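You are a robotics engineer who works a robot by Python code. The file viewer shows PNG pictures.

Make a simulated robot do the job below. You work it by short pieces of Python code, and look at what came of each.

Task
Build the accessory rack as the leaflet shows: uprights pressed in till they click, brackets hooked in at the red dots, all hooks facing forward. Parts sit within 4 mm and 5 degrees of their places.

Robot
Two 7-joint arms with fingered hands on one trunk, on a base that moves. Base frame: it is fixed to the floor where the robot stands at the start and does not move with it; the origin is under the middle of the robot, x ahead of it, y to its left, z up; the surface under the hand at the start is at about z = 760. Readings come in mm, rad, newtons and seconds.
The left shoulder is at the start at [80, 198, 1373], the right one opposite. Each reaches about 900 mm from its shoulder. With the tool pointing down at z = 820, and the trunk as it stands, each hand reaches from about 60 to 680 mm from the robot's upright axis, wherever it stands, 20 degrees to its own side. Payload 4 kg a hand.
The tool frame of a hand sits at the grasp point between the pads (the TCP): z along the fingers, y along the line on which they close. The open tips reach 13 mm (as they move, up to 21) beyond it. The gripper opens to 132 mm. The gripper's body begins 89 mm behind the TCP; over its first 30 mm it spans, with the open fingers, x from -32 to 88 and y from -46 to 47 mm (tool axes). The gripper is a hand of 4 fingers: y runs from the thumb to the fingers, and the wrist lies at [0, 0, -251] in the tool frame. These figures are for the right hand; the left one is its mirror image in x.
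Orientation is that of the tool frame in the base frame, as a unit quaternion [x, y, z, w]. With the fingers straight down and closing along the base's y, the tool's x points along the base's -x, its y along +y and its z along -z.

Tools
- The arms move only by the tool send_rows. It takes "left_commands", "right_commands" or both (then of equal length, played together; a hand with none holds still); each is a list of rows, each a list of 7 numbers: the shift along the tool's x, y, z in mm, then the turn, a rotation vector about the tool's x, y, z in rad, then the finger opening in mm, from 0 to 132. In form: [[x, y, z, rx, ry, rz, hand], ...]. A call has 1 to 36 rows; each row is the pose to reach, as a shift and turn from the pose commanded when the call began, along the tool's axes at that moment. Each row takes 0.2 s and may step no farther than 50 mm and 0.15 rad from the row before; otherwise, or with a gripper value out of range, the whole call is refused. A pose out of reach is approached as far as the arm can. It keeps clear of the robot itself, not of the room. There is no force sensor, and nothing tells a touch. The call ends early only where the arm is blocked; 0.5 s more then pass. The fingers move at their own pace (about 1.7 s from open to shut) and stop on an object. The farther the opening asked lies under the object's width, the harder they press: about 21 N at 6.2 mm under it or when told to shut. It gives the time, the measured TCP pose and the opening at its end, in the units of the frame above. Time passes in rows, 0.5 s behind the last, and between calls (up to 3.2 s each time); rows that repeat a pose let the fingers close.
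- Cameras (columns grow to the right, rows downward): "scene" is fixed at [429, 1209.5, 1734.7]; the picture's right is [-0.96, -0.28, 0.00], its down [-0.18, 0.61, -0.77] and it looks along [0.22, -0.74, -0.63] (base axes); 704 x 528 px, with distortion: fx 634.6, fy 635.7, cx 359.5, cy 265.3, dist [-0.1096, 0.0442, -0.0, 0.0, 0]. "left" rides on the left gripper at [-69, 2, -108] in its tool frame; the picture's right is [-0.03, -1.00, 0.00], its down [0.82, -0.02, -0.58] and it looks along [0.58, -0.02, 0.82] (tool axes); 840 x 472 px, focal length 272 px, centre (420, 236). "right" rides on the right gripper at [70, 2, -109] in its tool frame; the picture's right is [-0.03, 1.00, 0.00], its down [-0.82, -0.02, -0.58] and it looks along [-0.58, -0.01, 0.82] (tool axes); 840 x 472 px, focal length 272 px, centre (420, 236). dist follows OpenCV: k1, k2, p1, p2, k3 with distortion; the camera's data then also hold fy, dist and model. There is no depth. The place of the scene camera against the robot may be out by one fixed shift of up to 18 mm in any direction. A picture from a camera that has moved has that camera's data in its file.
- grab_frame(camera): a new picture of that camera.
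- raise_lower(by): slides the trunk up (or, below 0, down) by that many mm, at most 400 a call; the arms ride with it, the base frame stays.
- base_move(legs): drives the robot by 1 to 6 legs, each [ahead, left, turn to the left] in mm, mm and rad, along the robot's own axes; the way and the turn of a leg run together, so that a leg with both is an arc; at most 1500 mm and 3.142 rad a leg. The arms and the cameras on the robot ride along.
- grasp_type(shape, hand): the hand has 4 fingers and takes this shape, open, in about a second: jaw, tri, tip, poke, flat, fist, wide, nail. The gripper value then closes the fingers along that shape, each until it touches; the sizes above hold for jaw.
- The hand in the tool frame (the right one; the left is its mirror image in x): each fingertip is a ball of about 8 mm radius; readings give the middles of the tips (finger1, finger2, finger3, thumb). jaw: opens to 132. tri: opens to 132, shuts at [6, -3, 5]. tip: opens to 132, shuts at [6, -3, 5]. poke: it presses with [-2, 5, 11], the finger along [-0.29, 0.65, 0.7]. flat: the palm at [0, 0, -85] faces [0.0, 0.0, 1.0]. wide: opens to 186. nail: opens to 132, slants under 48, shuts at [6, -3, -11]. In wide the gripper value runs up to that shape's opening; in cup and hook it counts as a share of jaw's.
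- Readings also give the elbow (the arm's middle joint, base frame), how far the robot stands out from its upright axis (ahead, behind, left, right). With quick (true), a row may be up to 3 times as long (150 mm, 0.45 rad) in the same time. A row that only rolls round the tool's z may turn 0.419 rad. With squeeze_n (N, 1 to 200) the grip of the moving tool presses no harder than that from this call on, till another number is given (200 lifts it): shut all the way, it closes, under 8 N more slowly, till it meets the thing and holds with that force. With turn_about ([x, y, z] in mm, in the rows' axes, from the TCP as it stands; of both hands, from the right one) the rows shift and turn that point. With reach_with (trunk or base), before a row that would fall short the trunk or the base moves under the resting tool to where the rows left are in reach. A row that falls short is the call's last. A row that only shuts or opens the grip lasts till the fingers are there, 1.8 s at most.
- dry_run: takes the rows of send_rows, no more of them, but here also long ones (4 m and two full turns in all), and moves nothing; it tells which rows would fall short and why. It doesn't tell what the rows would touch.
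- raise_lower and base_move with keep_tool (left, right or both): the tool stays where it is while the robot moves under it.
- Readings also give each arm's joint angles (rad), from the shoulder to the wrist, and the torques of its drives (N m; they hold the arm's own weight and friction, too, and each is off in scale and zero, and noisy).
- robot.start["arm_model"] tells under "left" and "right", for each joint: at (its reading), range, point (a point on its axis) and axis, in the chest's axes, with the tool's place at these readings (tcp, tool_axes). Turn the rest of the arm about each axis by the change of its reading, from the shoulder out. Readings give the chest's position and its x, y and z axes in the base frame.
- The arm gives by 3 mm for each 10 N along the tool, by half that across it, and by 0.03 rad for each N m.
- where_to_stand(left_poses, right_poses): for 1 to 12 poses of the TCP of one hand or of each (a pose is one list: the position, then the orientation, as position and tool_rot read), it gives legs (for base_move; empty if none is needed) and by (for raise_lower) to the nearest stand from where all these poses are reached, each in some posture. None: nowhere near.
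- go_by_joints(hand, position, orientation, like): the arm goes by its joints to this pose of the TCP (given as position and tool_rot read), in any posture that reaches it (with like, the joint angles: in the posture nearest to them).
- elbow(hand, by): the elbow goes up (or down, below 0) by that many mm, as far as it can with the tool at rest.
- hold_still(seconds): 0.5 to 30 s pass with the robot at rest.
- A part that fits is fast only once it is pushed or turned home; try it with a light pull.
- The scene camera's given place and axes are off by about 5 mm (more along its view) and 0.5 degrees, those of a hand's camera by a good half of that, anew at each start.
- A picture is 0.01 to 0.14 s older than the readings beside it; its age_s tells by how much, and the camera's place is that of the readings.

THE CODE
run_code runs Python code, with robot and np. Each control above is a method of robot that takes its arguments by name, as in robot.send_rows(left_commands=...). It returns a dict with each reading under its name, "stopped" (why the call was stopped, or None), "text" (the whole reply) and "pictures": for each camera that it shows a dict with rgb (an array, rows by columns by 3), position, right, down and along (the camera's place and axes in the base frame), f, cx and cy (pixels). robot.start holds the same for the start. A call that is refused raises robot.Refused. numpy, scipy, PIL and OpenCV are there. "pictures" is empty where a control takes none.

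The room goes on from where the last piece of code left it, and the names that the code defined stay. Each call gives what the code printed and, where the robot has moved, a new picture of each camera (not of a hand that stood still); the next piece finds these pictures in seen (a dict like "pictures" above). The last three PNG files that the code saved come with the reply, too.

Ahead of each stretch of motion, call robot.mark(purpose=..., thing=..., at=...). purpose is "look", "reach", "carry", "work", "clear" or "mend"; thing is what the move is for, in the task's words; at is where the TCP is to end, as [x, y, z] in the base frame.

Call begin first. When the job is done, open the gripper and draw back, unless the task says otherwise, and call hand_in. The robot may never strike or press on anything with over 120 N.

Request:
begin()

```text
The code runs in /workdir/runs/start0.
time_s: 0.0
left_position: [374.4, 106.5, 1022.5]
left_tool_rot: [0.0, 1.0, 0.0, 0.0]
left_gripper_width: 132.1
left_shape: jaw
left_fingertips: [[-18.3, 74.0, 5.5], [18.0, 74.6, 4.7], [17.7, -74.1, 5.4], [-17.8, -74.0, 4.9]]
left_joint angles: [-0.304, -0.845, 1.628, 1.258, 1.916, 2.786, -2.492]
left_joint torques: [-0.79, 4.23, 9.68, 5.75, 0.07, -0.03, 0.06]
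left_elbow: [98.5, 192.9, 1169.1]
right_position: [384.7, -250.4, 964.1]
right_tool_rot: [0.0, 1.0, 0.0, 0.0]
right_gripper_width: 131.8
right_shape: jaw
right_fingertips: [[17.6, 73.9, 4.1], [-18.4, 73.6, 5.1], [-18.0, -74.7, 4.7], [17.7, -74.2, 5.3]]
right_joint angles: [0.171, -0.679, 1.251, 1.428, 2.021, 2.667, 0.279]
right_joint torques: [-0.49, 5.29, 8.77, 6.05, 0.01, -0.03, -0.07]
right_elbow: [94.4, -200.2, 1119.9]
trunk travel left (down, up): [-783.0, 57.0]
robot x, y, heading: [-6.0, 1.1, -0.001]
stands out: [469.0, 275.0, 304.0, 333.0]
chest position: [1.2, -0.6, 1373.1]
chest axes: [[1.0, 0.0, -0.001], [0.0, 1.0, 0.0002], [0.001, -0.0002, 1.0]]
at 0 s; pictures: scene, right, left
```

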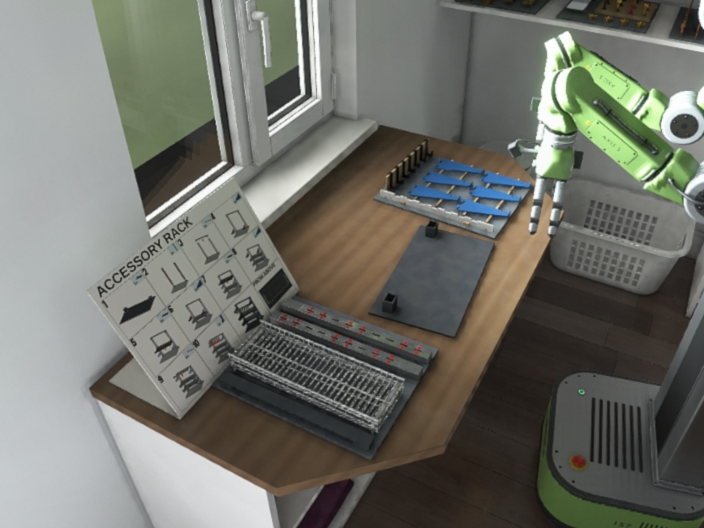

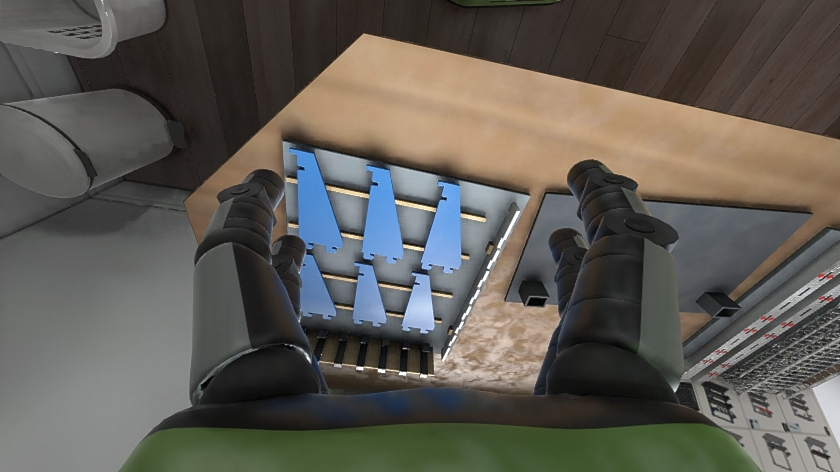

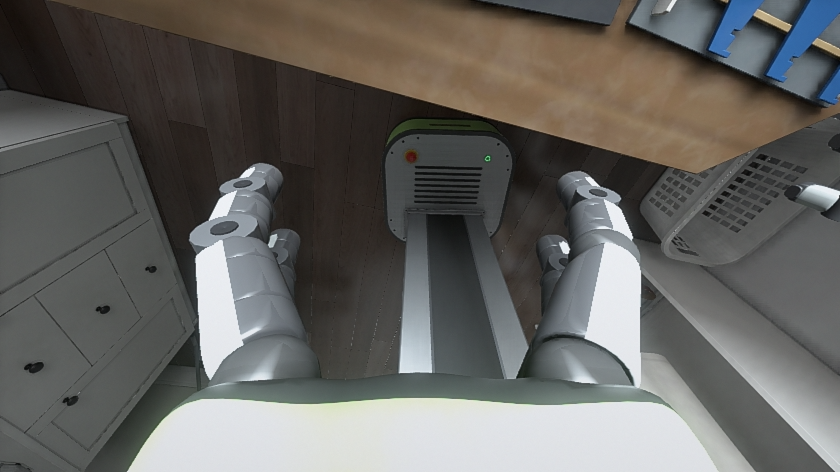

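```python
from PIL import Image
import cv2, os, json
S=robot.start
print(S.keys())
for k,v in S['pictures'].items():
    print(k,{a:(b if a!='rgb' else b.shape) for a,b in v.items()})
print(S['arm_model'])
def crop(im,box,sc,name):
    x0,y0,x1,y1=box
    c=cv2.resize(im[y0:y1,x0:x1],None,fx=sc,fy=sc,interpolation=cv2.INTER_CUBIC)
    Image.fromarray(c).save(name)
sc=S['pictures']['scene']['rgb']
crop(sc,(80,170,310,430),5,'a.png')
crop(sc,(200,270,460,470),5,'b.png')
crop(sc,(350,120,560,350),5,'c.png')
```

```text
dict_keys(['stopped', 'text', 'time_s', 'left_position', 'left_tool_rot', 'left_gripper_width', 'left_shape', 'left_fingertips', 'left_joint angles', 'left_joint torques', 'left_elbow', 'right_position', 'right_tool_rot', 'right_gripper_width', 'right_shape', 'right_fingertips', 'right_joint angles', 'right_joint torques', 'right_elbow', 'trunk travel left (down, up)', 'robot x, y, heading', 'stands out', 'chest position', 'chest axes', 'pictures', 'arm_model'])
scene {'position': array([ 429. , 1209.5, 1734.7]), 'right': array([-0.9588, -0.2841,  0.    ]), 'down': array([-0.1799,  0.6071, -0.774 ]), 'along': array([ 0.2199, -0.7421, -0.6332]), 'f': 634.6, 'cx': 359.5, 'cy': 265.3, 'fy': 635.7, 'dist': array([-0.1096,  0.0442, -0.    ,  0.    ,  0.    ]), 'model': 'radial', 'age_s': 0.043, 'rgb': (528, 704, 3)}
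right {'position': array([ 316.5, -248. , 1073.1]), 'right': array([0.026 , 0.9997, 0.0013]), 'down': array([ 0.8166, -0.022 ,  0.5767]), 'along': array([ 0.5765, -0.014 , -0.817 ]), 'f': 271.8, 'cx': 420.0, 'cy': 236.0, 'age_s': 0.043, 'rgb': (472, 840, 3)}
left {'position': array([ 443.7,  106.1, 1130.6]), 'right': array([ 2.500e-02, -9.997e-01, -7.000e-04]), 'down': array([-0.8157, -0.0208,  0.578 ]), 'along': array([-0.5778, -0.0139, -0.816 ]), 'f': 271.8, 'cx': 420.0, 'cy': 236.0, 'age_s': 0.03, 'rgb': (472, 840, 3)}
{'left': {'at': [-0.30316, -0.84439, 1.62787, 1.25768, 1.91707, 2.78502, -2.49216], 'range': [[-1.8675, 1.8675], [-1.15192, 2.16421], [-0.45379, 1.65806], [0.03491, 2.56563], [-2.86234, 2.86234], [-2.86234, 2.86234], [-3.00197, 3.00197]], 'point': [[78.5, 197.9, 100.2], [78.6, 197.8, 0.2], [-41.1, 235.3, -111.5], [96.5, 192.3, -204.9], [195.1, 161.4, -192.6], [371.5, 106.2, -98.4], [371.6, 106.2, -168.4]], 'axis': [[-0.001, 0.0002, 1.0], [-0.2985, -0.9544, -0.0001], [-0.2985, -0.9544, -0.0001], [-0.2985, -0.9544, -0.0001], [-0.8503, 0.266, -0.4542], [-0.6907, 0.5239, 0.4985], [-0.0017, 0.0009, 1.0]], 'slides': [False, False, False, False, False, False, False], 'tcp': [371.9, 106.0, -349.7], 'tool_axes': [[-1.0, -0.0003, -0.0017], [-0.0003, 1.0, -0.0009], [0.0017, -0.0009, -1.0]]}, 'right': {'at': [0.17122, -0.67858, 1.2521, 1.4282, 2.02127, 2.66739, 0.27925], 'range': [[-1.8675, 1.8675], [-1.15192, 2.16421], [-0.45379, 1.65806], [0.03491, 2.56563], [-2.86234, 2.86234], [-2.86234, 2.86234], [-3.00197, 3.00197]], 'point': [[78.5, -197.2, 100.3], [78.6, -197.2, 0.3], [-25.2, -179.3, -130.6], [94.6, -200.0, -252.0], [196.8, -217.7, -243.8], [382.5, -249.7, -156.9], [382.6, -249.7, -226.9]], 'axis': [[0.001, -0.0002, -1.0], [-0.1703, -0.9854, 0.0], [-0.1703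, -0.9854, 0.0], [-0.1703, -0.9854, 0.0], [0.8948, -0.1546, 0.4187], [0.8334, 0.2386, -0.4985], [0.002, 0.0001, -1.0]], 'slides': [False, False, False, False, False, False, False], 'tcp': [383.0, -249.7, -408.3], 'tool_axes': [[-1.0, 0.0002, -0.002], [0.0002, 1.0, 0.0001], [0.002, 0.0001, -1.0]]}}
at 0 s; pictures: a.png, b.png, c.png
```

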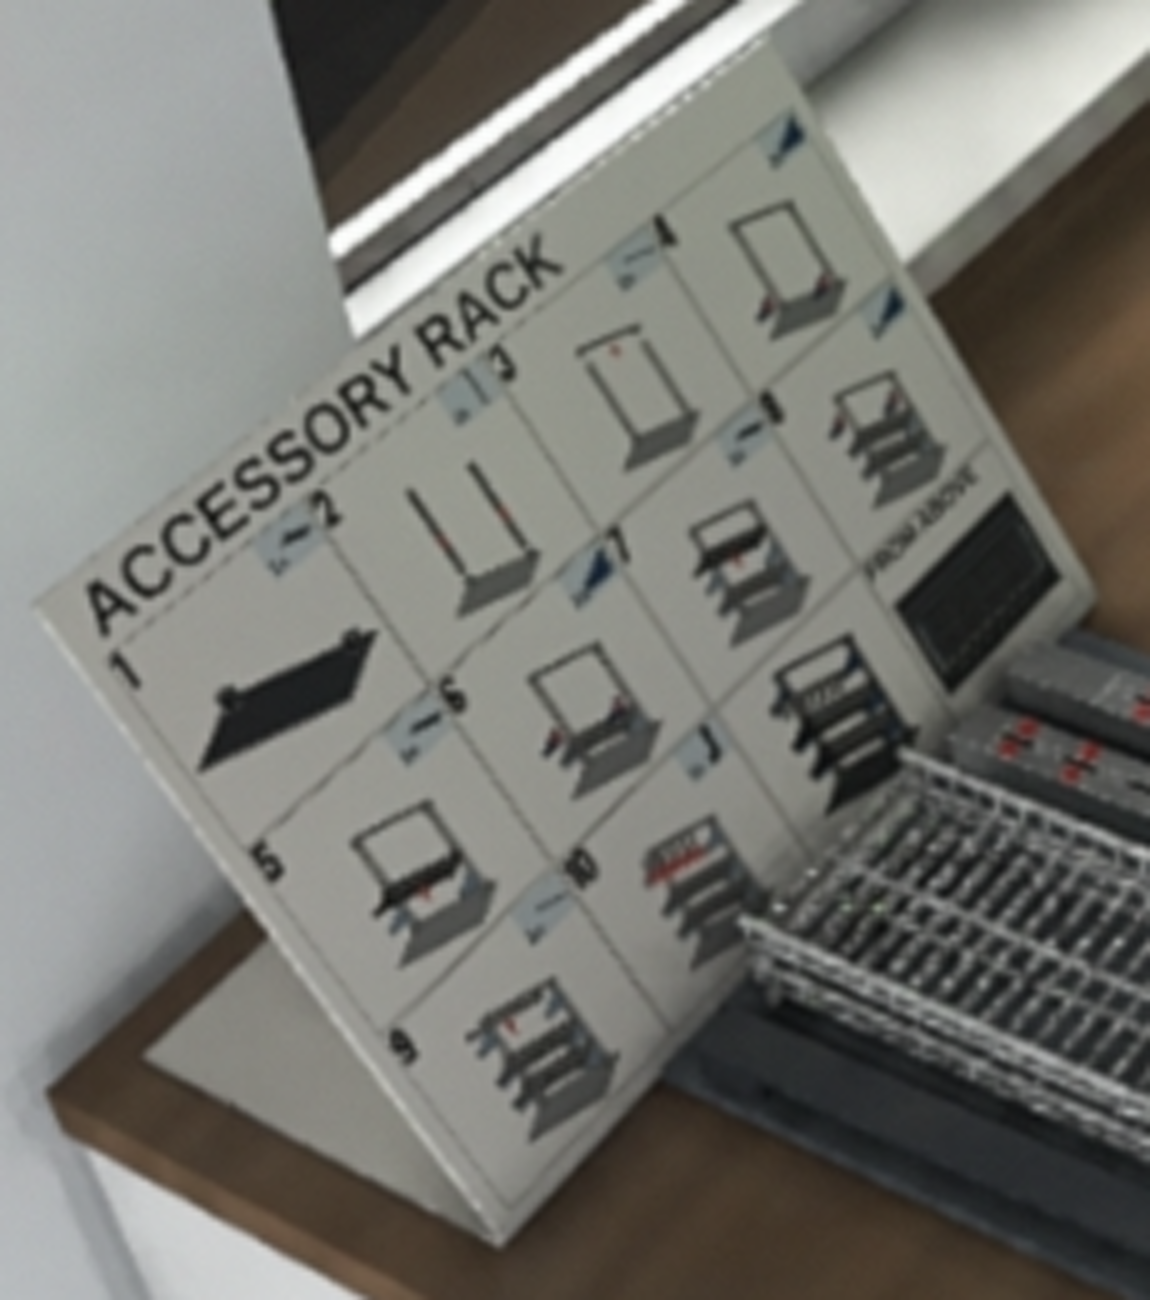

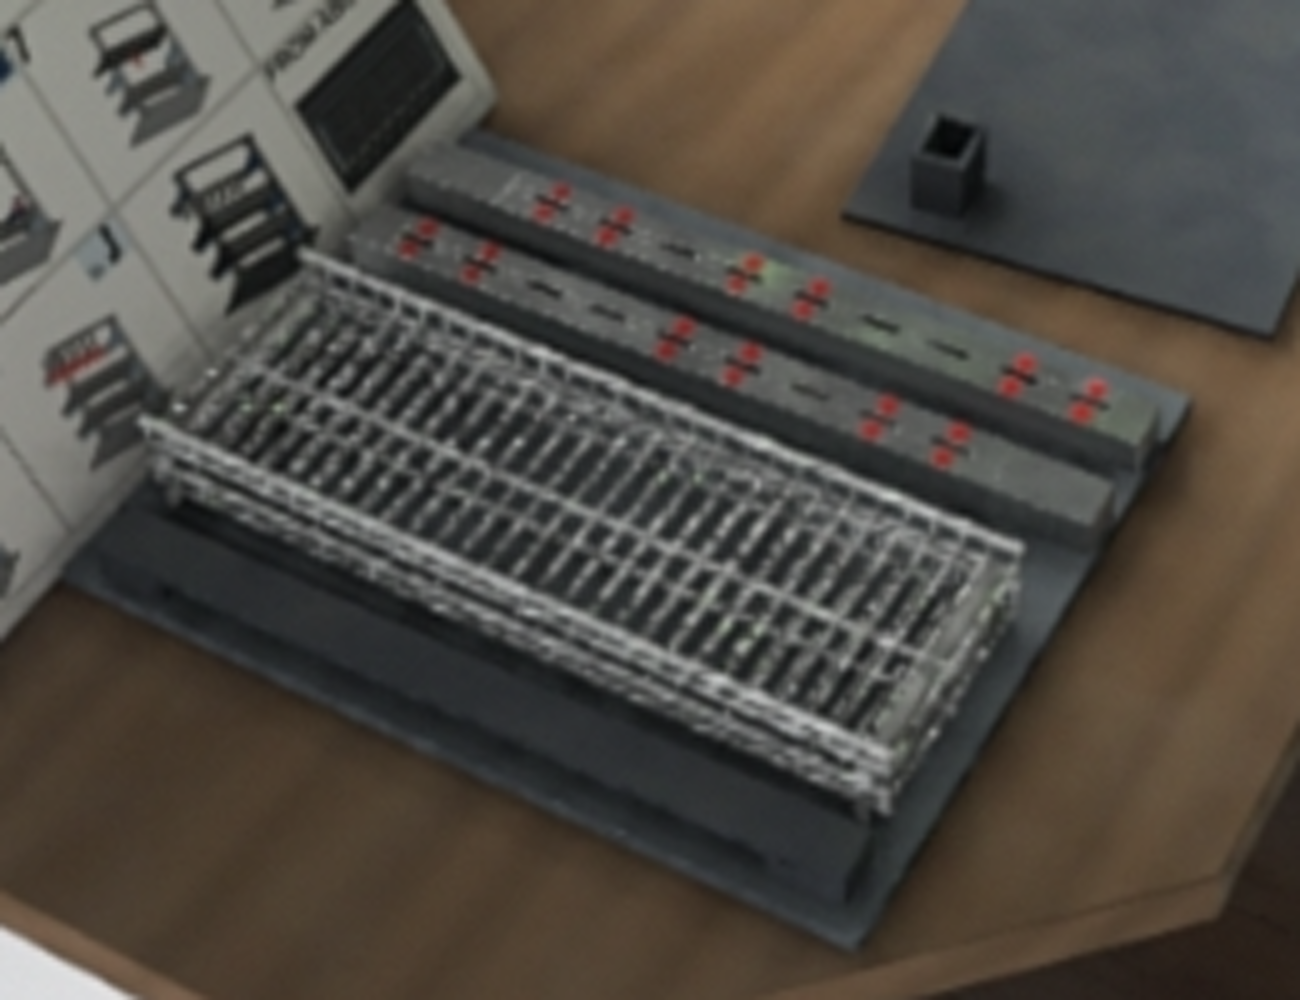

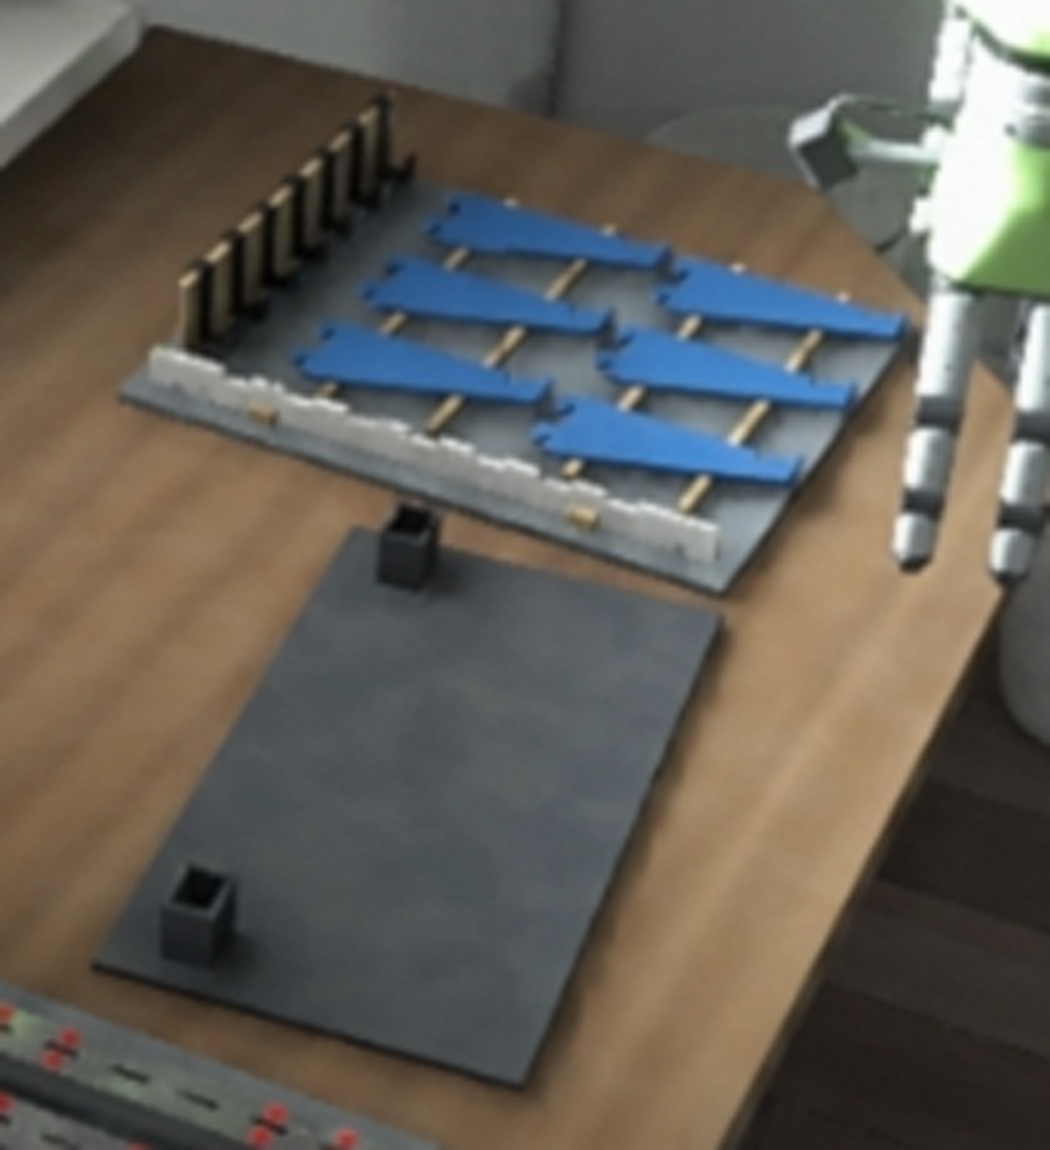

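```python
lib = r'''
import numpy as np, cv2
from PIL import Image
from scipy.spatial.transform import Rotation as Rot
def A(*a): return np.array(a if len(a)>1 else a[0],float)
def unit(v): v=np.array(v,float); return v/np.linalg.norm(v)
def camR(c):
    R=np.array([c['right'],c['down'],c['along']],float)
    u,s,vt=np.linalg.svd(R); return u@vt
def proj(c,P):
    P=np.array(P,float); q=(P-np.array(c['position']))@camR(c).T
    x=q[...,0]/q[...,2]; y=q[...,1]/q[...,2]
    if c.get('dist') is not None:
        k=c['dist']; r2=x*x+y*y; s=1+k[0]*r2+k[1]*r2*r2+k[4]*r2**3
        x=x*s;y=y*s
    return np.stack([c['cx']+c['f']*x,c['cy']+c.get('fy',c['f'])*y],-1)
def ray(c,uv):
    uv=np.array(uv,float)
    x=(uv[...,0]-c['cx'])/c['f']; y=(uv[...,1]-c['cy'])/c.get('fy',c['f'])
    if c.get('dist') is not None:
        k=c['dist']; x0,y0=x,y
        for i in range(20):
            r2=x*x+y*y; s=1+k[0]*r2+k[1]*r2*r2+k[4]*r2**3
            x=x0/s;y=y0/s
    d=np.stack([x,y,np.ones_like(x)],-1)@camR(c)
    return d/np.linalg.norm(d,axis=-1,keepdims=True)
def onplane(c,uv,p0,n):
    d=ray(c,uv); o=np.array(c['position'],float); n=np.array(n,float)
    t=((np.array(p0,float)-o)@n)/(d@n)
    return o+d*np.asarray(t)[...,None]
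def onz(c,uv,z): return onplane(c,uv,[0,0,z],[0,0,1])
def tri(obs):
    M=np.zeros((3,3));b=np.zeros(3)
    for c,uv in obs:
        d=ray(c,uv);Q=np.eye(3)-np.outer(d,d);M+=Q;b+=Q@np.array(c['position'])
    P=np.linalg.solve(M,b)
    return P,[np.round(proj(c,P)-np.array(uv),1).tolist() for c,uv in obs]
def crop(im,box,sc,name,grid=0,gam=1.0,marks=None):
    if isinstance(im,dict): im=im['rgb']
    x0,y0,x1,y1=[int(v) for v in box]
    x0=max(x0,0);y0=max(y0,0);x1=min(x1,im.shape[1]);y1=min(y1,im.shape[0])
    c=cv2.resize(im[y0:y1,x0:x1],None,fx=sc,fy=sc,interpolation=cv2.INTER_CUBIC)
    if gam!=1: c=(255*(c/255.)**gam).astype(np.uint8)
    c=np.ascontiguousarray(c)
    if grid:
        for x in range((x0//grid+1)*grid,x1,grid):
            X=int((x-x0+.5)*sc-.5); cv2.line(c,(X,0),(X,8),(255,255,0),1); cv2.putText(c,str(x),(X-14,22),0,.45,(255,255,0),1)
            for y in range((y0//grid+1)*grid,y1,grid):
                Y=int((y-y0+.5)*sc-.5); cv2.drawMarker(c,(X,Y),(255,255,0),cv2.MARKER_CROSS,5,1)
        for y in range((y0//grid+1)*grid,y1,grid):
            Y=int((y-y0+.5)*sc-.5); cv2.line(c,(0,Y),(8,Y),(255,255,0),1); cv2.putText(c,str(y),(10,Y+5),0,.45,(255,255,0),1)
    if marks is not None:
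        for m in marks:
            m=np.array(m,float)
            q=((m-[x0,y0]+.5)*sc-.5)
            if q.ndim==1: cv2.circle(c,(int(q[0]),int(q[1])),3,(0,255,0),1)
            else: cv2.polylines(c,[np.round(q*16).astype(np.int32)],False,(0,255,0),1,cv2.LINE_AA,4)
    if name: Image.fromarray(c).save(name)
    return c
def ortho(c,o,ex,ey,xr,yr,res,name=None,grid=0,gam=1.0,marks=None):
    """picture right = ex, picture up = ey"""
    xs=np.arange(xr[0],xr[1],1/res); ys=np.arange(yr[1],yr[0],-1/res)
    X,Y=np.meshgrid(xs,ys)
    P=np.array(o,float)+X[...,None]*np.array(ex,float)+Y[...,None]*np.array(ey,float)
    uv=proj(c,P).astype(np.float32)
    behind=((P-np.array(c['position']))@np.array(c['along']))<1
    uv[behind]=-100
    im=cv2.remap(c['rgb'],uv[...,0],uv[...,1],cv2.INTER_CUBIC)
    if gam!=1: im=(255*(im/255.)**gam).astype(np.uint8)
    im=np.ascontiguousarray(im)
    if grid:
        gx=np.arange(np.ceil(xr[0]/grid)*grid,xr[1],grid); gy=np.arange(np.ceil(yr[0]/grid)*grid,yr[1],grid)
        for x in gx:
            cv2.putText(im,'%g'%x,(int((x-xr[0])*res)-12,14),0,.42,(255,255,0),1)
            for y in gy: cv2.drawMarker(im,(int(round((x-xr[0])*res)),int(round((yr[1]-y)*res))),(255,255,0),cv2.MARKER_CROSS,5,1)
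        for y in gy: cv2.putText(im,'%g'%y,(2,int((yr[1]-y)*res)+4),0,.42,(255,255,0),1)
    if marks is not None:
        for m in marks:
            m=np.array(m,float); q=np.stack([(m[...,0]-xr[0])*res,(yr[1]-m[...,1])*res],-1)
            if q.ndim==1: cv2.circle(im,(int(q[0]),int(q[1])),3,(0,255,0),1)
            else: cv2.polylines(im,[np.round(q*16).astype(np.int32)],False,(0,255,0),1,cv2.LINE_AA,4)
    if name: Image.fromarray(im).save(name)
    return im
def save(im,name): Image.fromarray(np.ascontiguousarray(im)).save(name)
np.set_printoptions(precision=2,suppress=True,linewidth=160)
'''
open('lib.py','w').write(lib); exec(lib)
P0=S['pictures']
r=robot.grab_frame(camera='scene'); print(r.keys()); print(np.abs(r['pictures']['scene']['rgb'].astype(int)-P0['scene']['rgb']).mean())
ortho(P0['scene'],[0,0,765],[0,-1,0],[1,0,0],(-750,650),(250,1150),1,'a.png',grid=100,gam=.8)
ortho(P0['right'],[0,0,765],[0,-1,0],[1,0,0],(-750,650),(250,1150),1,'b.png',grid=100,gam=.8)
crop(P0['right'],(270,130,560,390),5,'c.png',grid=20)
```

```text
dict_keys(['stopped', 'text', 'taken', 'pictures'])
0.797727810778237
at 0 s; pictures: a.png, b.png, c.png
```

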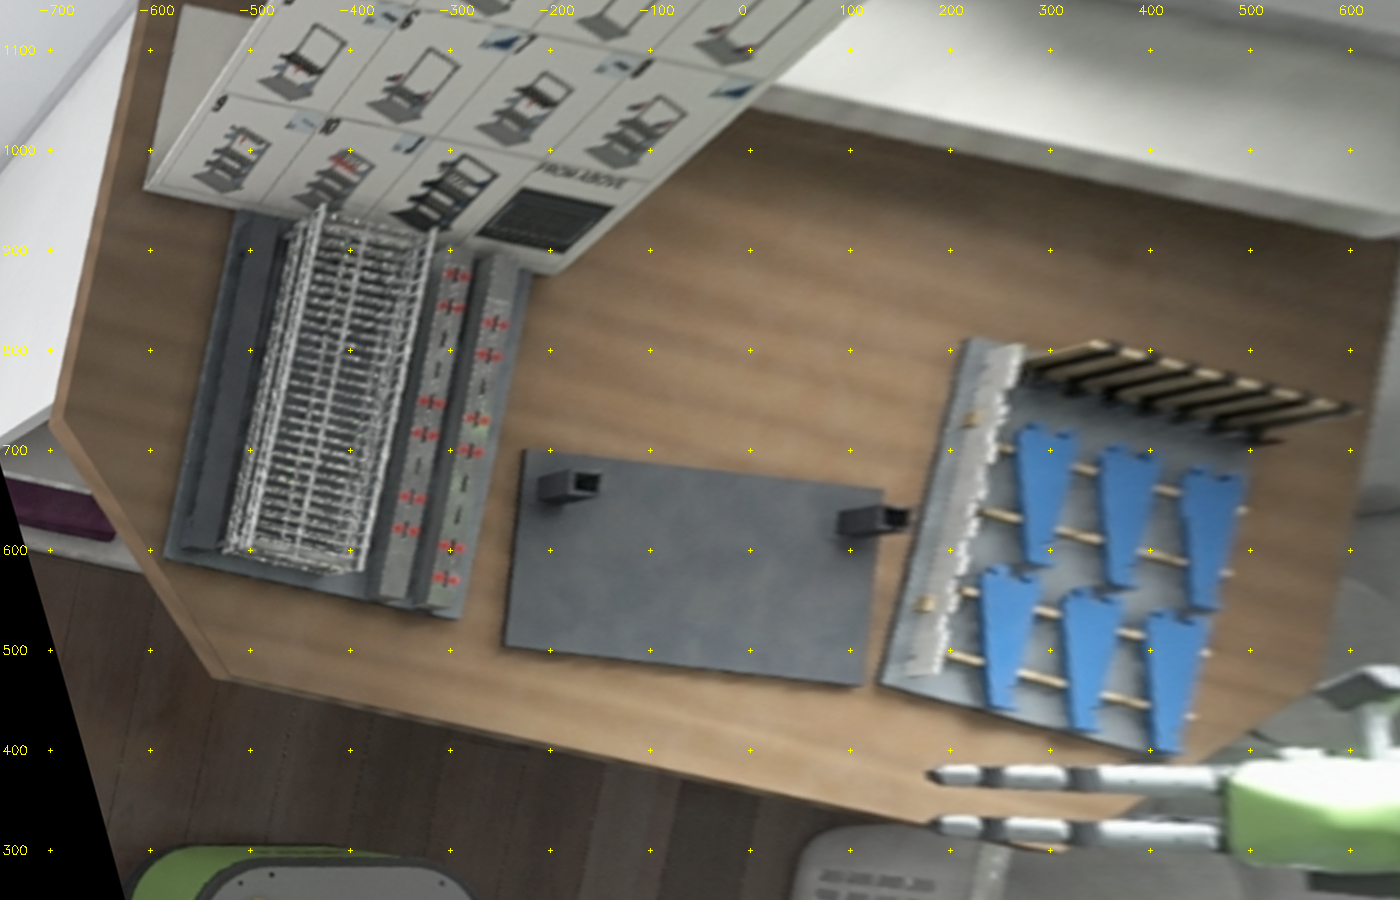

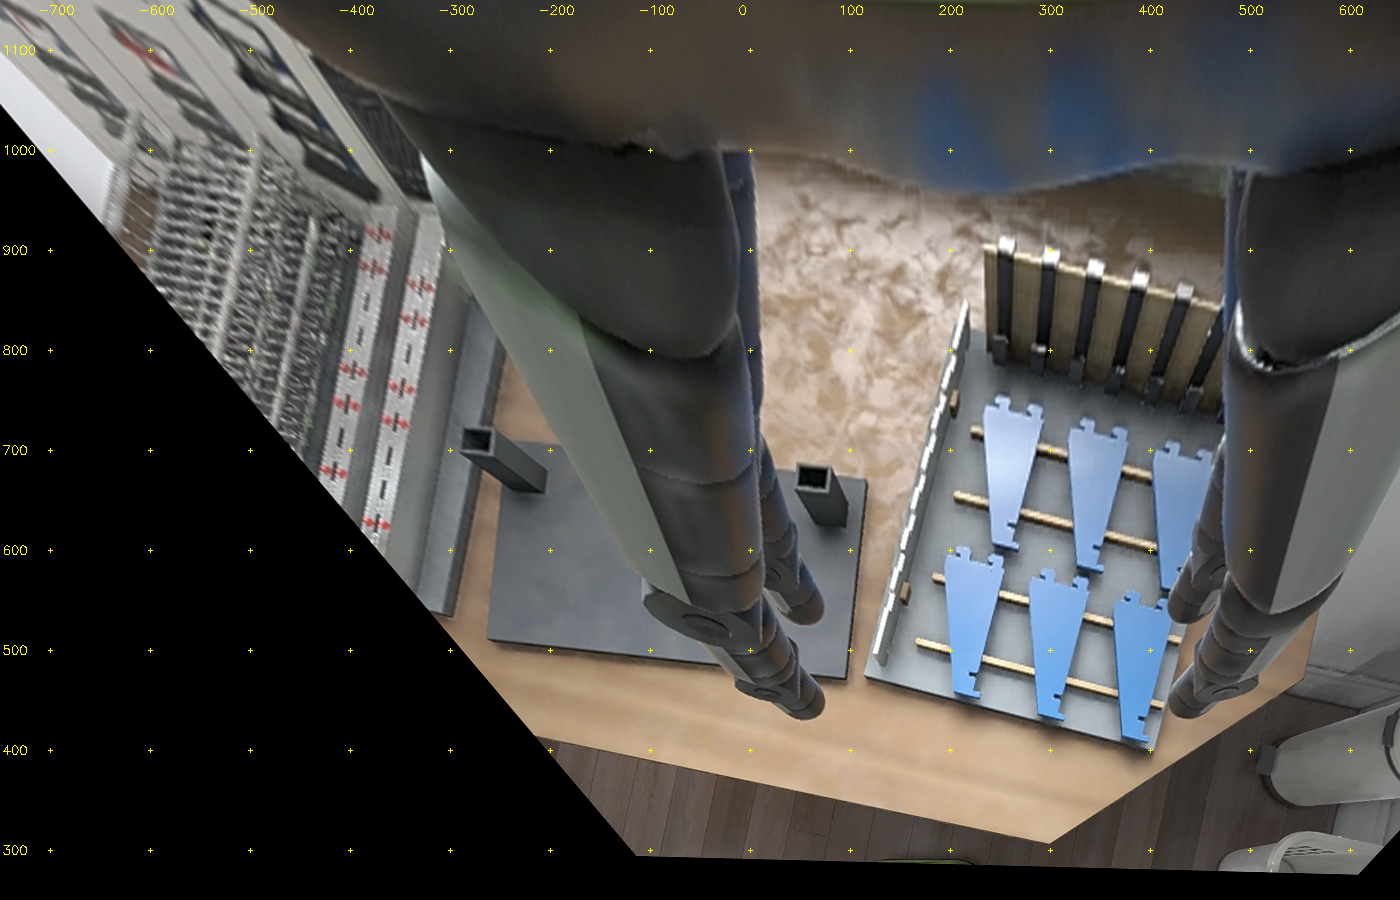

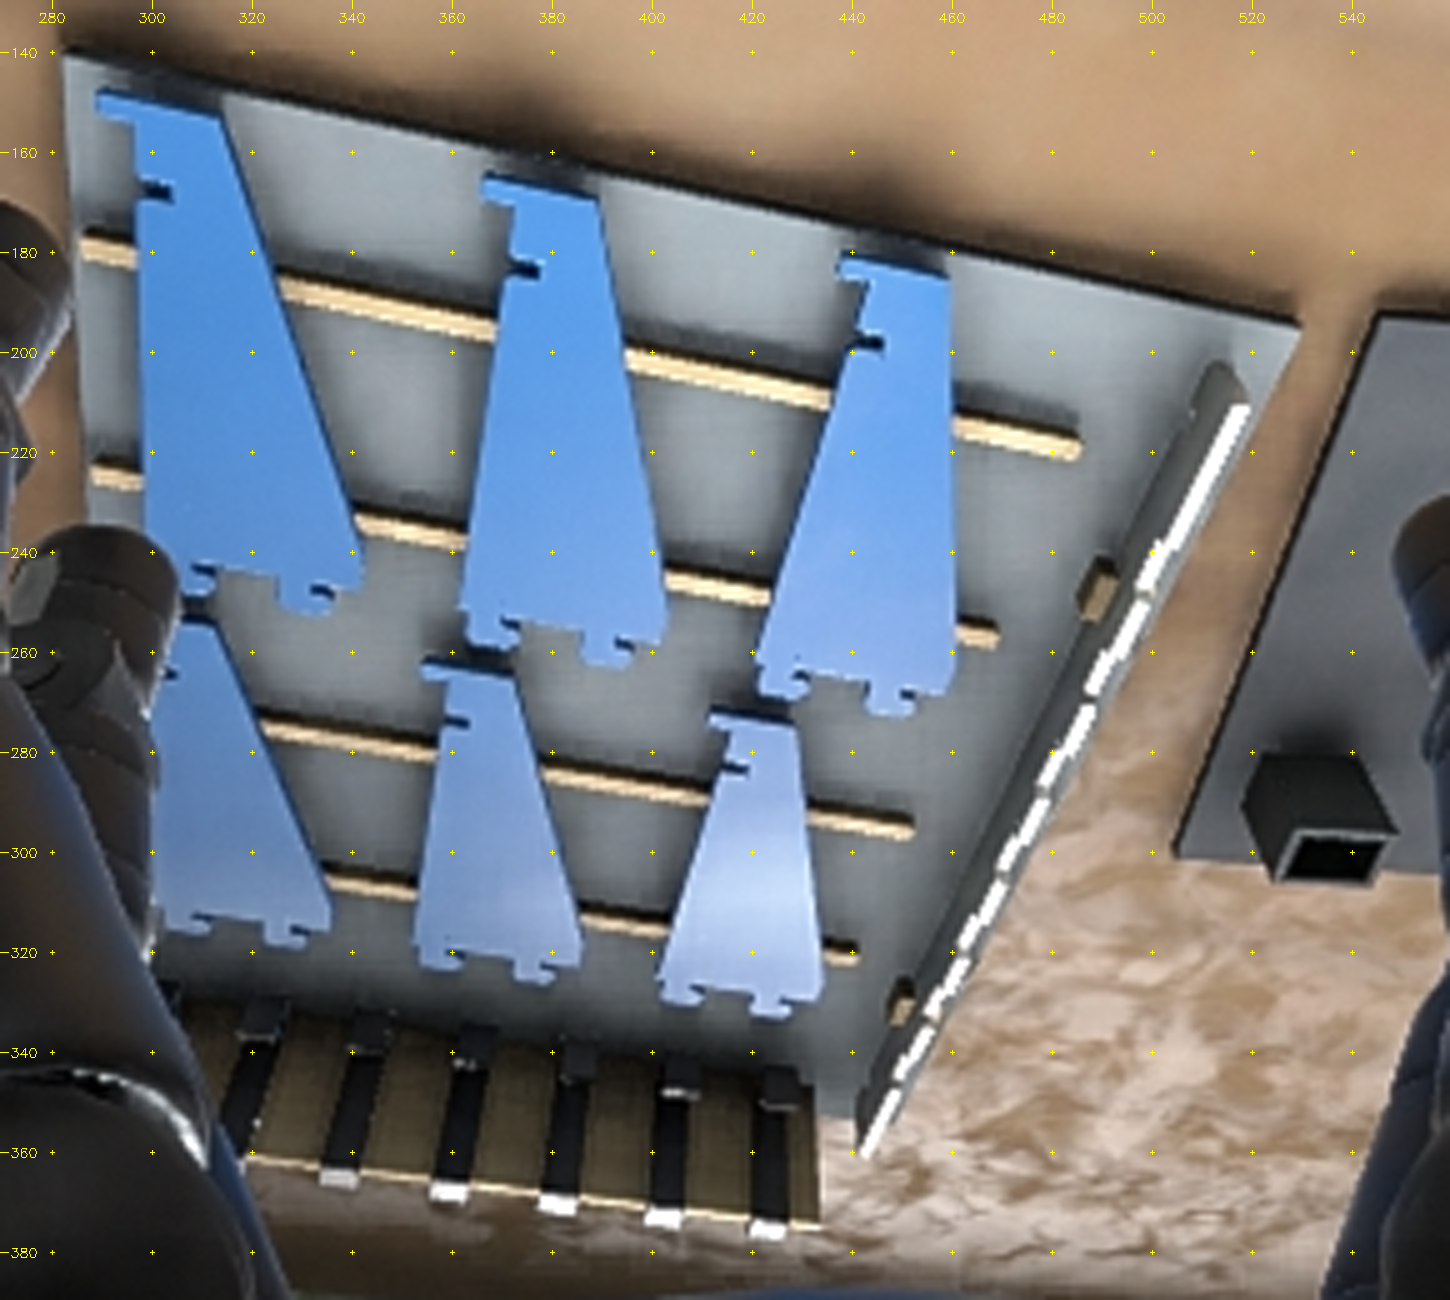

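```python
ims=[robot.grab_frame(camera='scene')['pictures']['scene']['rgb'].astype(float) for i in range(6)]
avg=np.mean(ims,0)
print([np.abs(i-avg).mean() for i in ims])
c=dict(P0['scene']); c['rgb']=avg.clip(0,255).astype(np.uint8)
BL=onz(c,(179.5,419),762); BR=onz(c,(299.5,290),762); print(BL,BR,np.linalg.norm(BL-BR))
ex=unit(BR-BL); nh=np.cross([0,0,1],ex)
TL=onplane(c,(86.5,290),BL,ex); TR=onplane(c,(234,177.5),BR,ex); print(TL,TR)
ey=unit((TL+TR)/2-(BL+BR)/2); print(ey,np.linalg.norm(TL-BL))
im=ortho(c,BL,ex,ey,(-10,430),(-10,370),3.5)
im=cv2.addWeighted(im,2.0,cv2.GaussianBlur(im,(0,0),7),-1.0,20)
save(im,'a.png')
crop(P0['right'],(670,230,840,440),6,'b.png',grid=20)
```

```text
[np.float64(0.5539461853382306), np.float64(0.5555050385483623), np.float64(0.5548441326140189), np.float64(0.5548264964990816), np.float64(0.5551023970768287), np.float64(0.5547532617845117)]
[962.87 605.28 762.  ] [874.29 195.31 762.  ] 419.42207862541414
[1107.4   574.05 1023.75] [1020.86  163.65 1020.73]
[ 0.49 -0.1   0.87] 300.63285343097766
at 0 s; pictures: a.png, b.png
```

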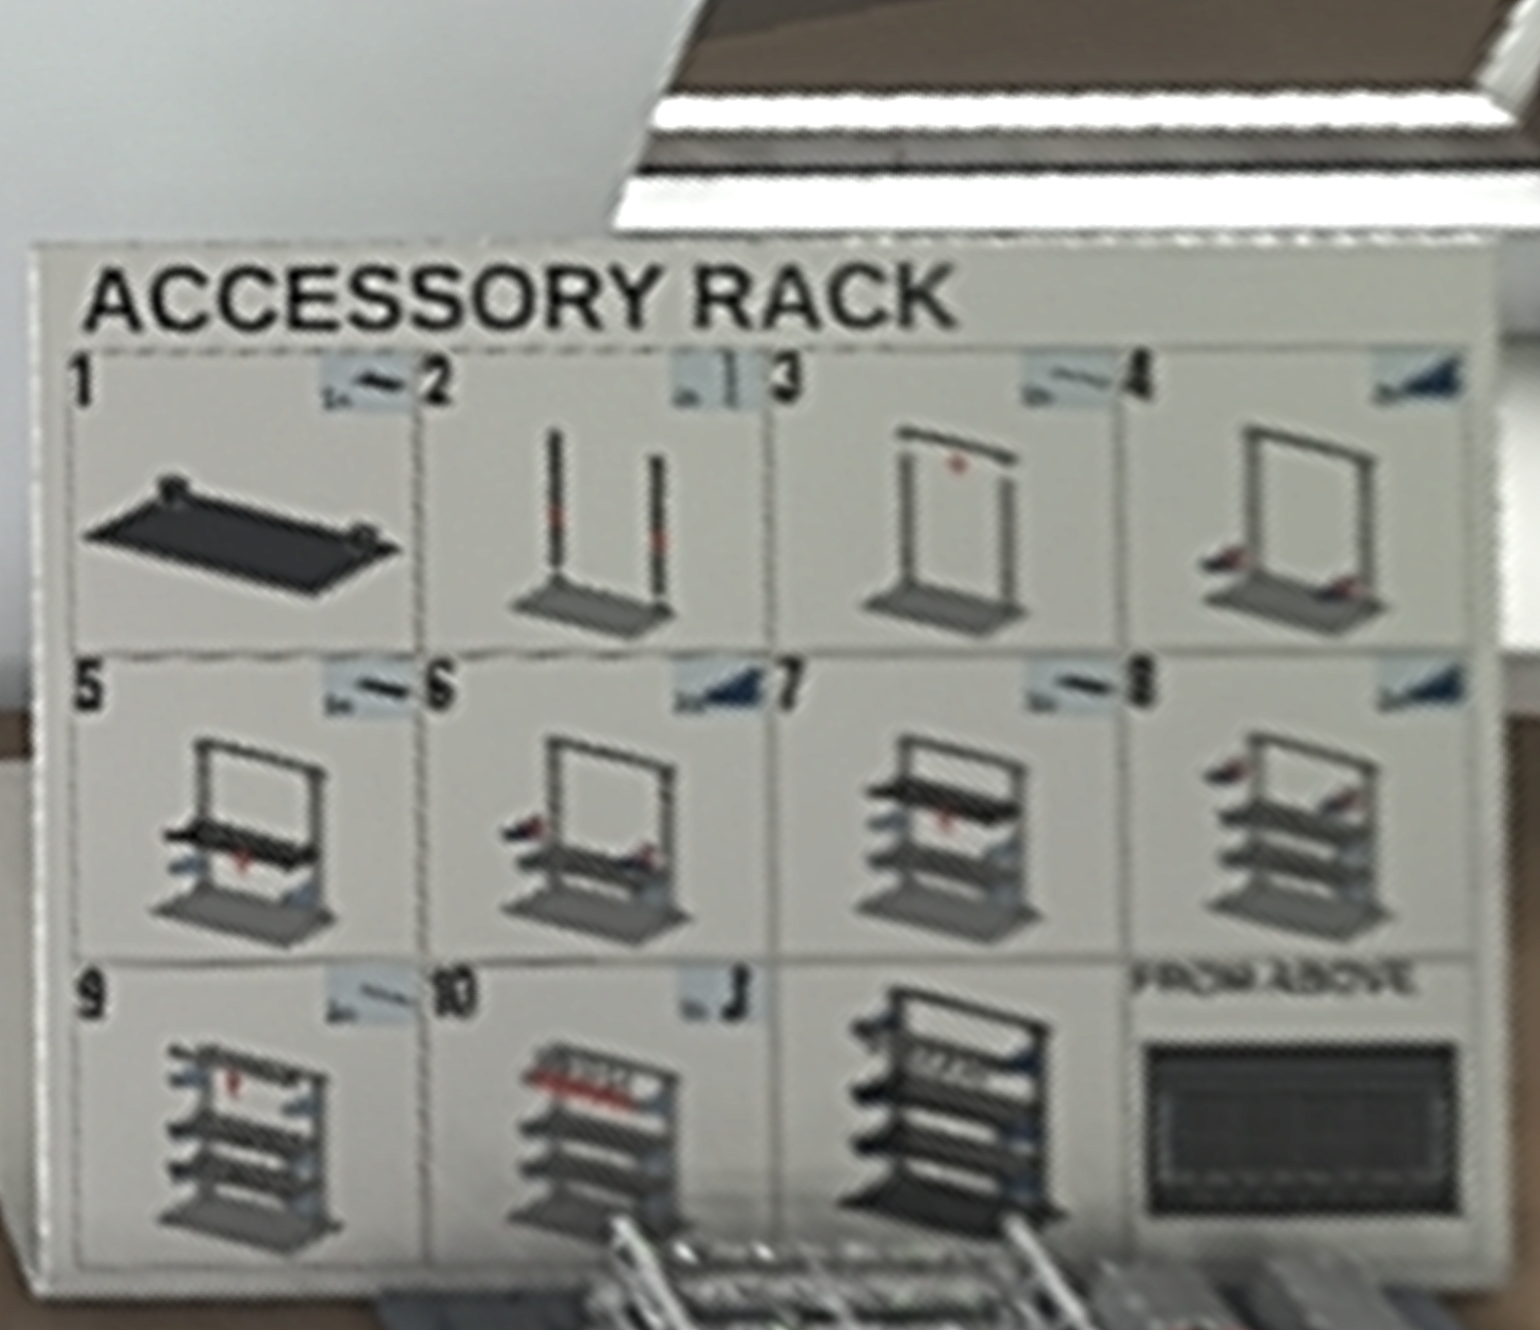

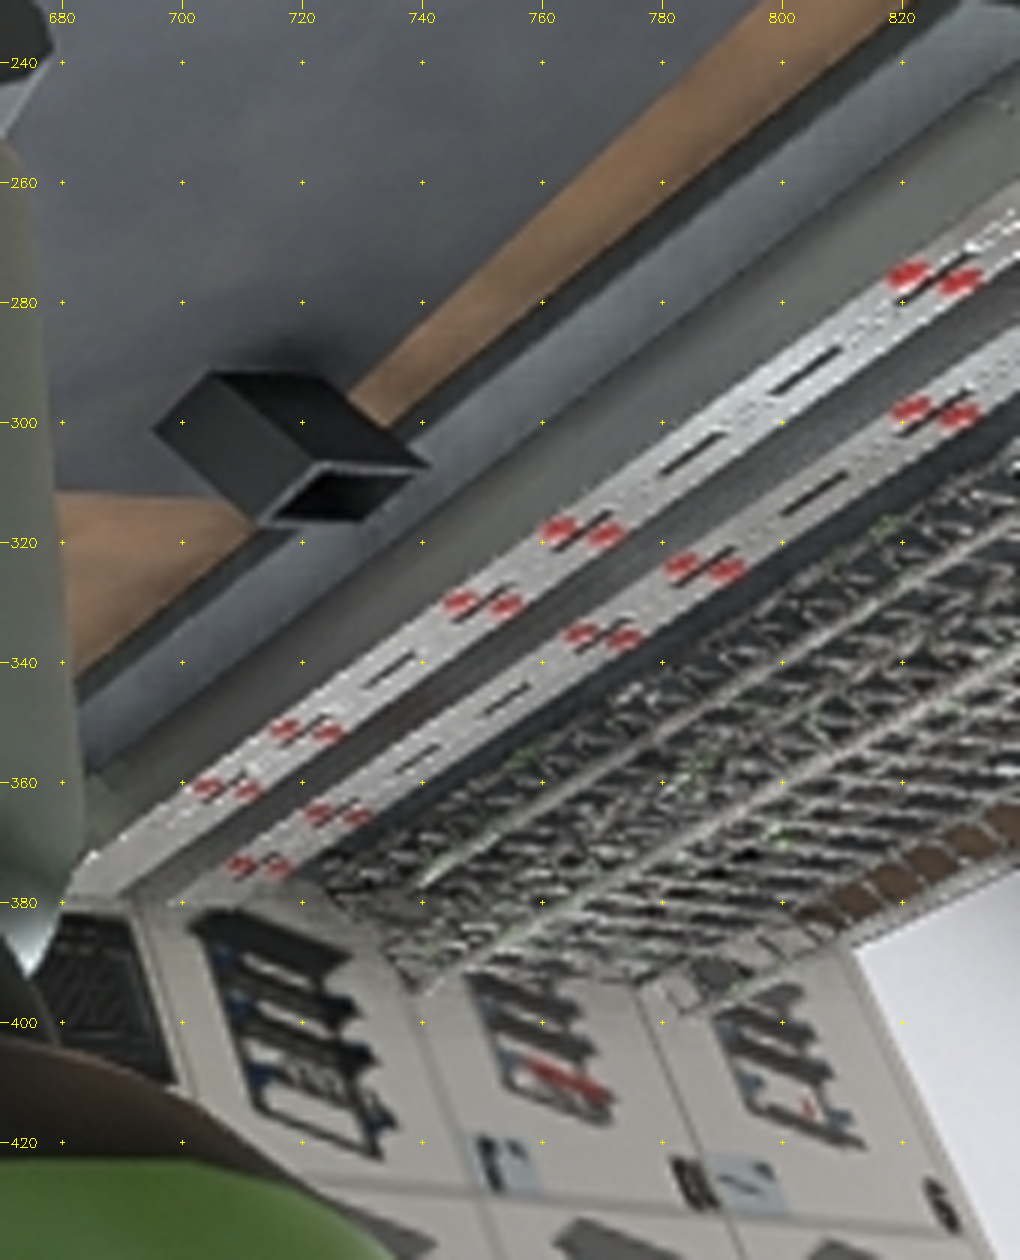

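```python
import pickle
print(os.cpu_count())
lib2=r'''
AM=robot.start['arm_model']
def rodr(a,t):
    K=np.array([[0,-a[2],a[1]],[a[2],0,-a[0]],[-a[1],a[0],0]]); return np.eye(3)+np.sin(t)*K+(1-np.cos(t))*K@K
_M={}
for h in ('left','right'):
    m=AM[h]; T=np.array(m['tool_axes']).T; u,s,vt=np.linalg.svd(T)
    _M[h]=dict(at=np.array(m['at']),rng=np.array(m['range']),pt=np.array(m['point']),ax=np.array([unit(a) for a in m['axis']]),tcp=np.array(m['tcp']),T=u@vt)
def fk(h,q):
    m=_M[h]; R=np.eye(3); t=np.zeros(3); pts=[];axs=[]
    for i in range(7):
        pts.append(R@m['pt'][i]+t); axs.append(R@m['ax'][i])
        Ri=rodr(m['ax'][i],q[i]-m['at'][i]); ti=m['pt'][i]-Ri@m['pt'][i]
        t=R@ti+t; R=R@Ri
    return R@m['tcp']+t,R@m['T'],np.array(pts),np.array(axs)
def Rz(a): return rodr([0,0,1.],np.radians(a))
def Ry(a): return rodr([0,1.,0],np.radians(a))
def Rx(a): return rodr([1.,0,0],np.radians(a))
def rv(R): return Rot.from_matrix(R).as_rotvec()
def ik(h,p,R,stand,q0,it=60,mid=0.0):
    """stand=(x,y,heading deg,chest z)"""
    C=Rz(stand[2]); o=A(stand[0],stand[1],stand[3])
    pc=C.T@(p-o); Rc=C.T@R; q=np.array(q0,float); rg=_M[h]['rng']; lo=rg[:,0]+.03; hi=rg[:,1]-.03
    for k in range(it):
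        t,T,pts,ax=fk(h,q); e=np.r_[(pc-t)/300,rv(Rc@T.T)]
        if np.linalg.norm(e)<2e-4 and (mid==0 or k>6): break
        J=np.vstack([np.cross(ax,t-pts).T/300,ax.T])
        free=np.ones(7,bool)
        for _ in range(3):
            Jf=J*free; G=Jf.T@np.linalg.inv(Jf@Jf.T+1e-4*np.eye(6))
            dq=G@e
            if mid and k<7:
                z=np.zeros(7); z[1:4]=((lo+hi)/2-q)[1:4]*mid; dq+=(np.eye(7)-G@Jf)@(z*free)
            bad=((q<=lo+1e-9)&(dq<0))|((q>=hi-1e-9)&(dq>0))
            if not bad.any(): break
            free&=~bad
        n=np.abs(dq).max()
        if n>.4: dq*=.4/n
        q=np.clip(q+dq,lo,hi)
    t,T,pts,ax=fk(h,q); err=np.linalg.norm(pc-t)+300*np.linalg.norm(rv(Rc@T.T))
    return q,err,pts@C.T+o
def ikall(h,p,R,stand,n=16,seed=0):
    rs=np.random.RandomState(seed); rg=_M[h]['rng']; out=[]
    for i in range(n):
        q0=rs.uniform(rg[:,0],rg[:,1]); q0[:4]=[0,-.3,.8,1.0]
        q,e,pts=ik(h,p,R,stand,q0,mid=.3)
        if e<1 and not any(np.abs(q-o[0])[4:].max()<.6 for o in out): out.append((q,pts))
    return out
def frame(z,x):
    z=unit(z); x=unit(np.array(x,float)-z*(np.array(x,float)@z)); return np.array([x,np.cross(z,x),z]).T
'''
open('lib2.py','w').write(lib2); exec(lib2)
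for h in('left','right'):
    t,T,pts,ax=fk(h,S[h+'_joint angles']); print(t,T,pts)
    t,T,pts,ax=fk(h,np.zeros(7)); print('zero',t,T,pts,ax)
cl=P0['left']; cr=P0['right']; cs=P0['scene']
print('table edge',onz(cr,[(364,34),(840,134),(184,203)],760), onz(cl,[(100,17),(700,173)],760),onz(cs,[(444,447),(277,488),(91,389)],760))
crop(cl,(360,90,540,260),5,'a.png',grid=20)
crop(cs,(230,380,704,528),3,'b.png',grid=20,gam=.6)
crop(cs,(490,20,704,260),5,'c.png',grid=20)
```

```text
2
[ 371.64  105.85 -349.74] [[-1. -0.  0.]
 [-0.  1. -0.]
 [-0. -0. -1.]] [[  78.5   197.9   100.2 ]
 [  78.6   197.8     0.2 ]
 [ -41.13  235.42 -111.42]
 [  96.39  192.32 -204.89]
 [ 194.96  161.34 -192.61]
 [ 371.33  105.98  -98.44]
 [ 371.4   106.   -168.44]]
zero [  79.58  197.59 -892.11] [[-0.  1.  0.]
 [ 1.  0. -0.]
 [-0.  0. -1.]] [[  78.5   197.9   100.2 ]
 [  78.62  197.8     0.2 ]
 [  78.81  197.82 -167.76]
 [ 115.03  197.81 -335.68]
 [  79.16  197.73 -433.36]
 [  79.38  197.71 -640.81]
 [  79.42  197.64 -710.81]] [[-0.    0.    1.  ]
 [ 0.   -1.    0.  ]
 [ 0.   -1.    0.  ]
 [ 0.   -1.    0.  ]
 [-0.    0.    1.  ]
 [-0.   -0.87  0.5 ]
 [-0.    0.    1.  ]]
[ 382.52 -249.69 -408.94] [[-1. -0.  0.]
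 [-0.  1. -0.]
 [-0. -0. -1.]] [[  78.5  -197.2   100.3 ]
 [  78.6  -197.2     0.3 ]
 [ -25.26 -179.31 -130.56]
 [  94.36 -199.96 -252.14]
 [ 196.58 -217.64 -244.12]
 [ 382.44 -249.62 -157.54]
 [ 382.42 -249.64 -227.54]]
zero [  79.56 -197.44 -892.23] [[ 0.  1.  0.]
 [ 1. -0. -0.]
 [-0.  0. -1.]] [[  78.5  -197.2   100.3 ]
 [  78.6  -197.2     0.3 ]
 [  78.76 -197.27 -167.72]
 [ 115.01 -197.29 -335.66]
 [  79.13 -197.35 -433.32]
 [  79.28 -197.4  -640.83]
 [  79.37 -197.37 -710.83]] [[ 0.   -0.   -1.  ]
 [ 0.   -1.    0.  ]
 [ 0.   -1.    0.  ]
 [ 0.   -1.    0.  ]
 [ 0.   -0.   -1.  ]
 [ 0.   -0.87 -0.5 ]
 [ 0.   -0.   -1.  ]]
table edge [[ 307.51 -299.16  760.  ]
 [ 410.69  219.19  760.  ]
 [ 476.83 -558.    760.  ]] [[ 458.17  447.45  760.  ]
 [ 302.2  -298.88  760.  ]] [[ 473.22  521.33  760.  ]
 [ 732.05  685.13  760.  ]
 [1170.75  592.65  760.  ]]
at 0 s; pictures: a.png, b.png, c.png
```

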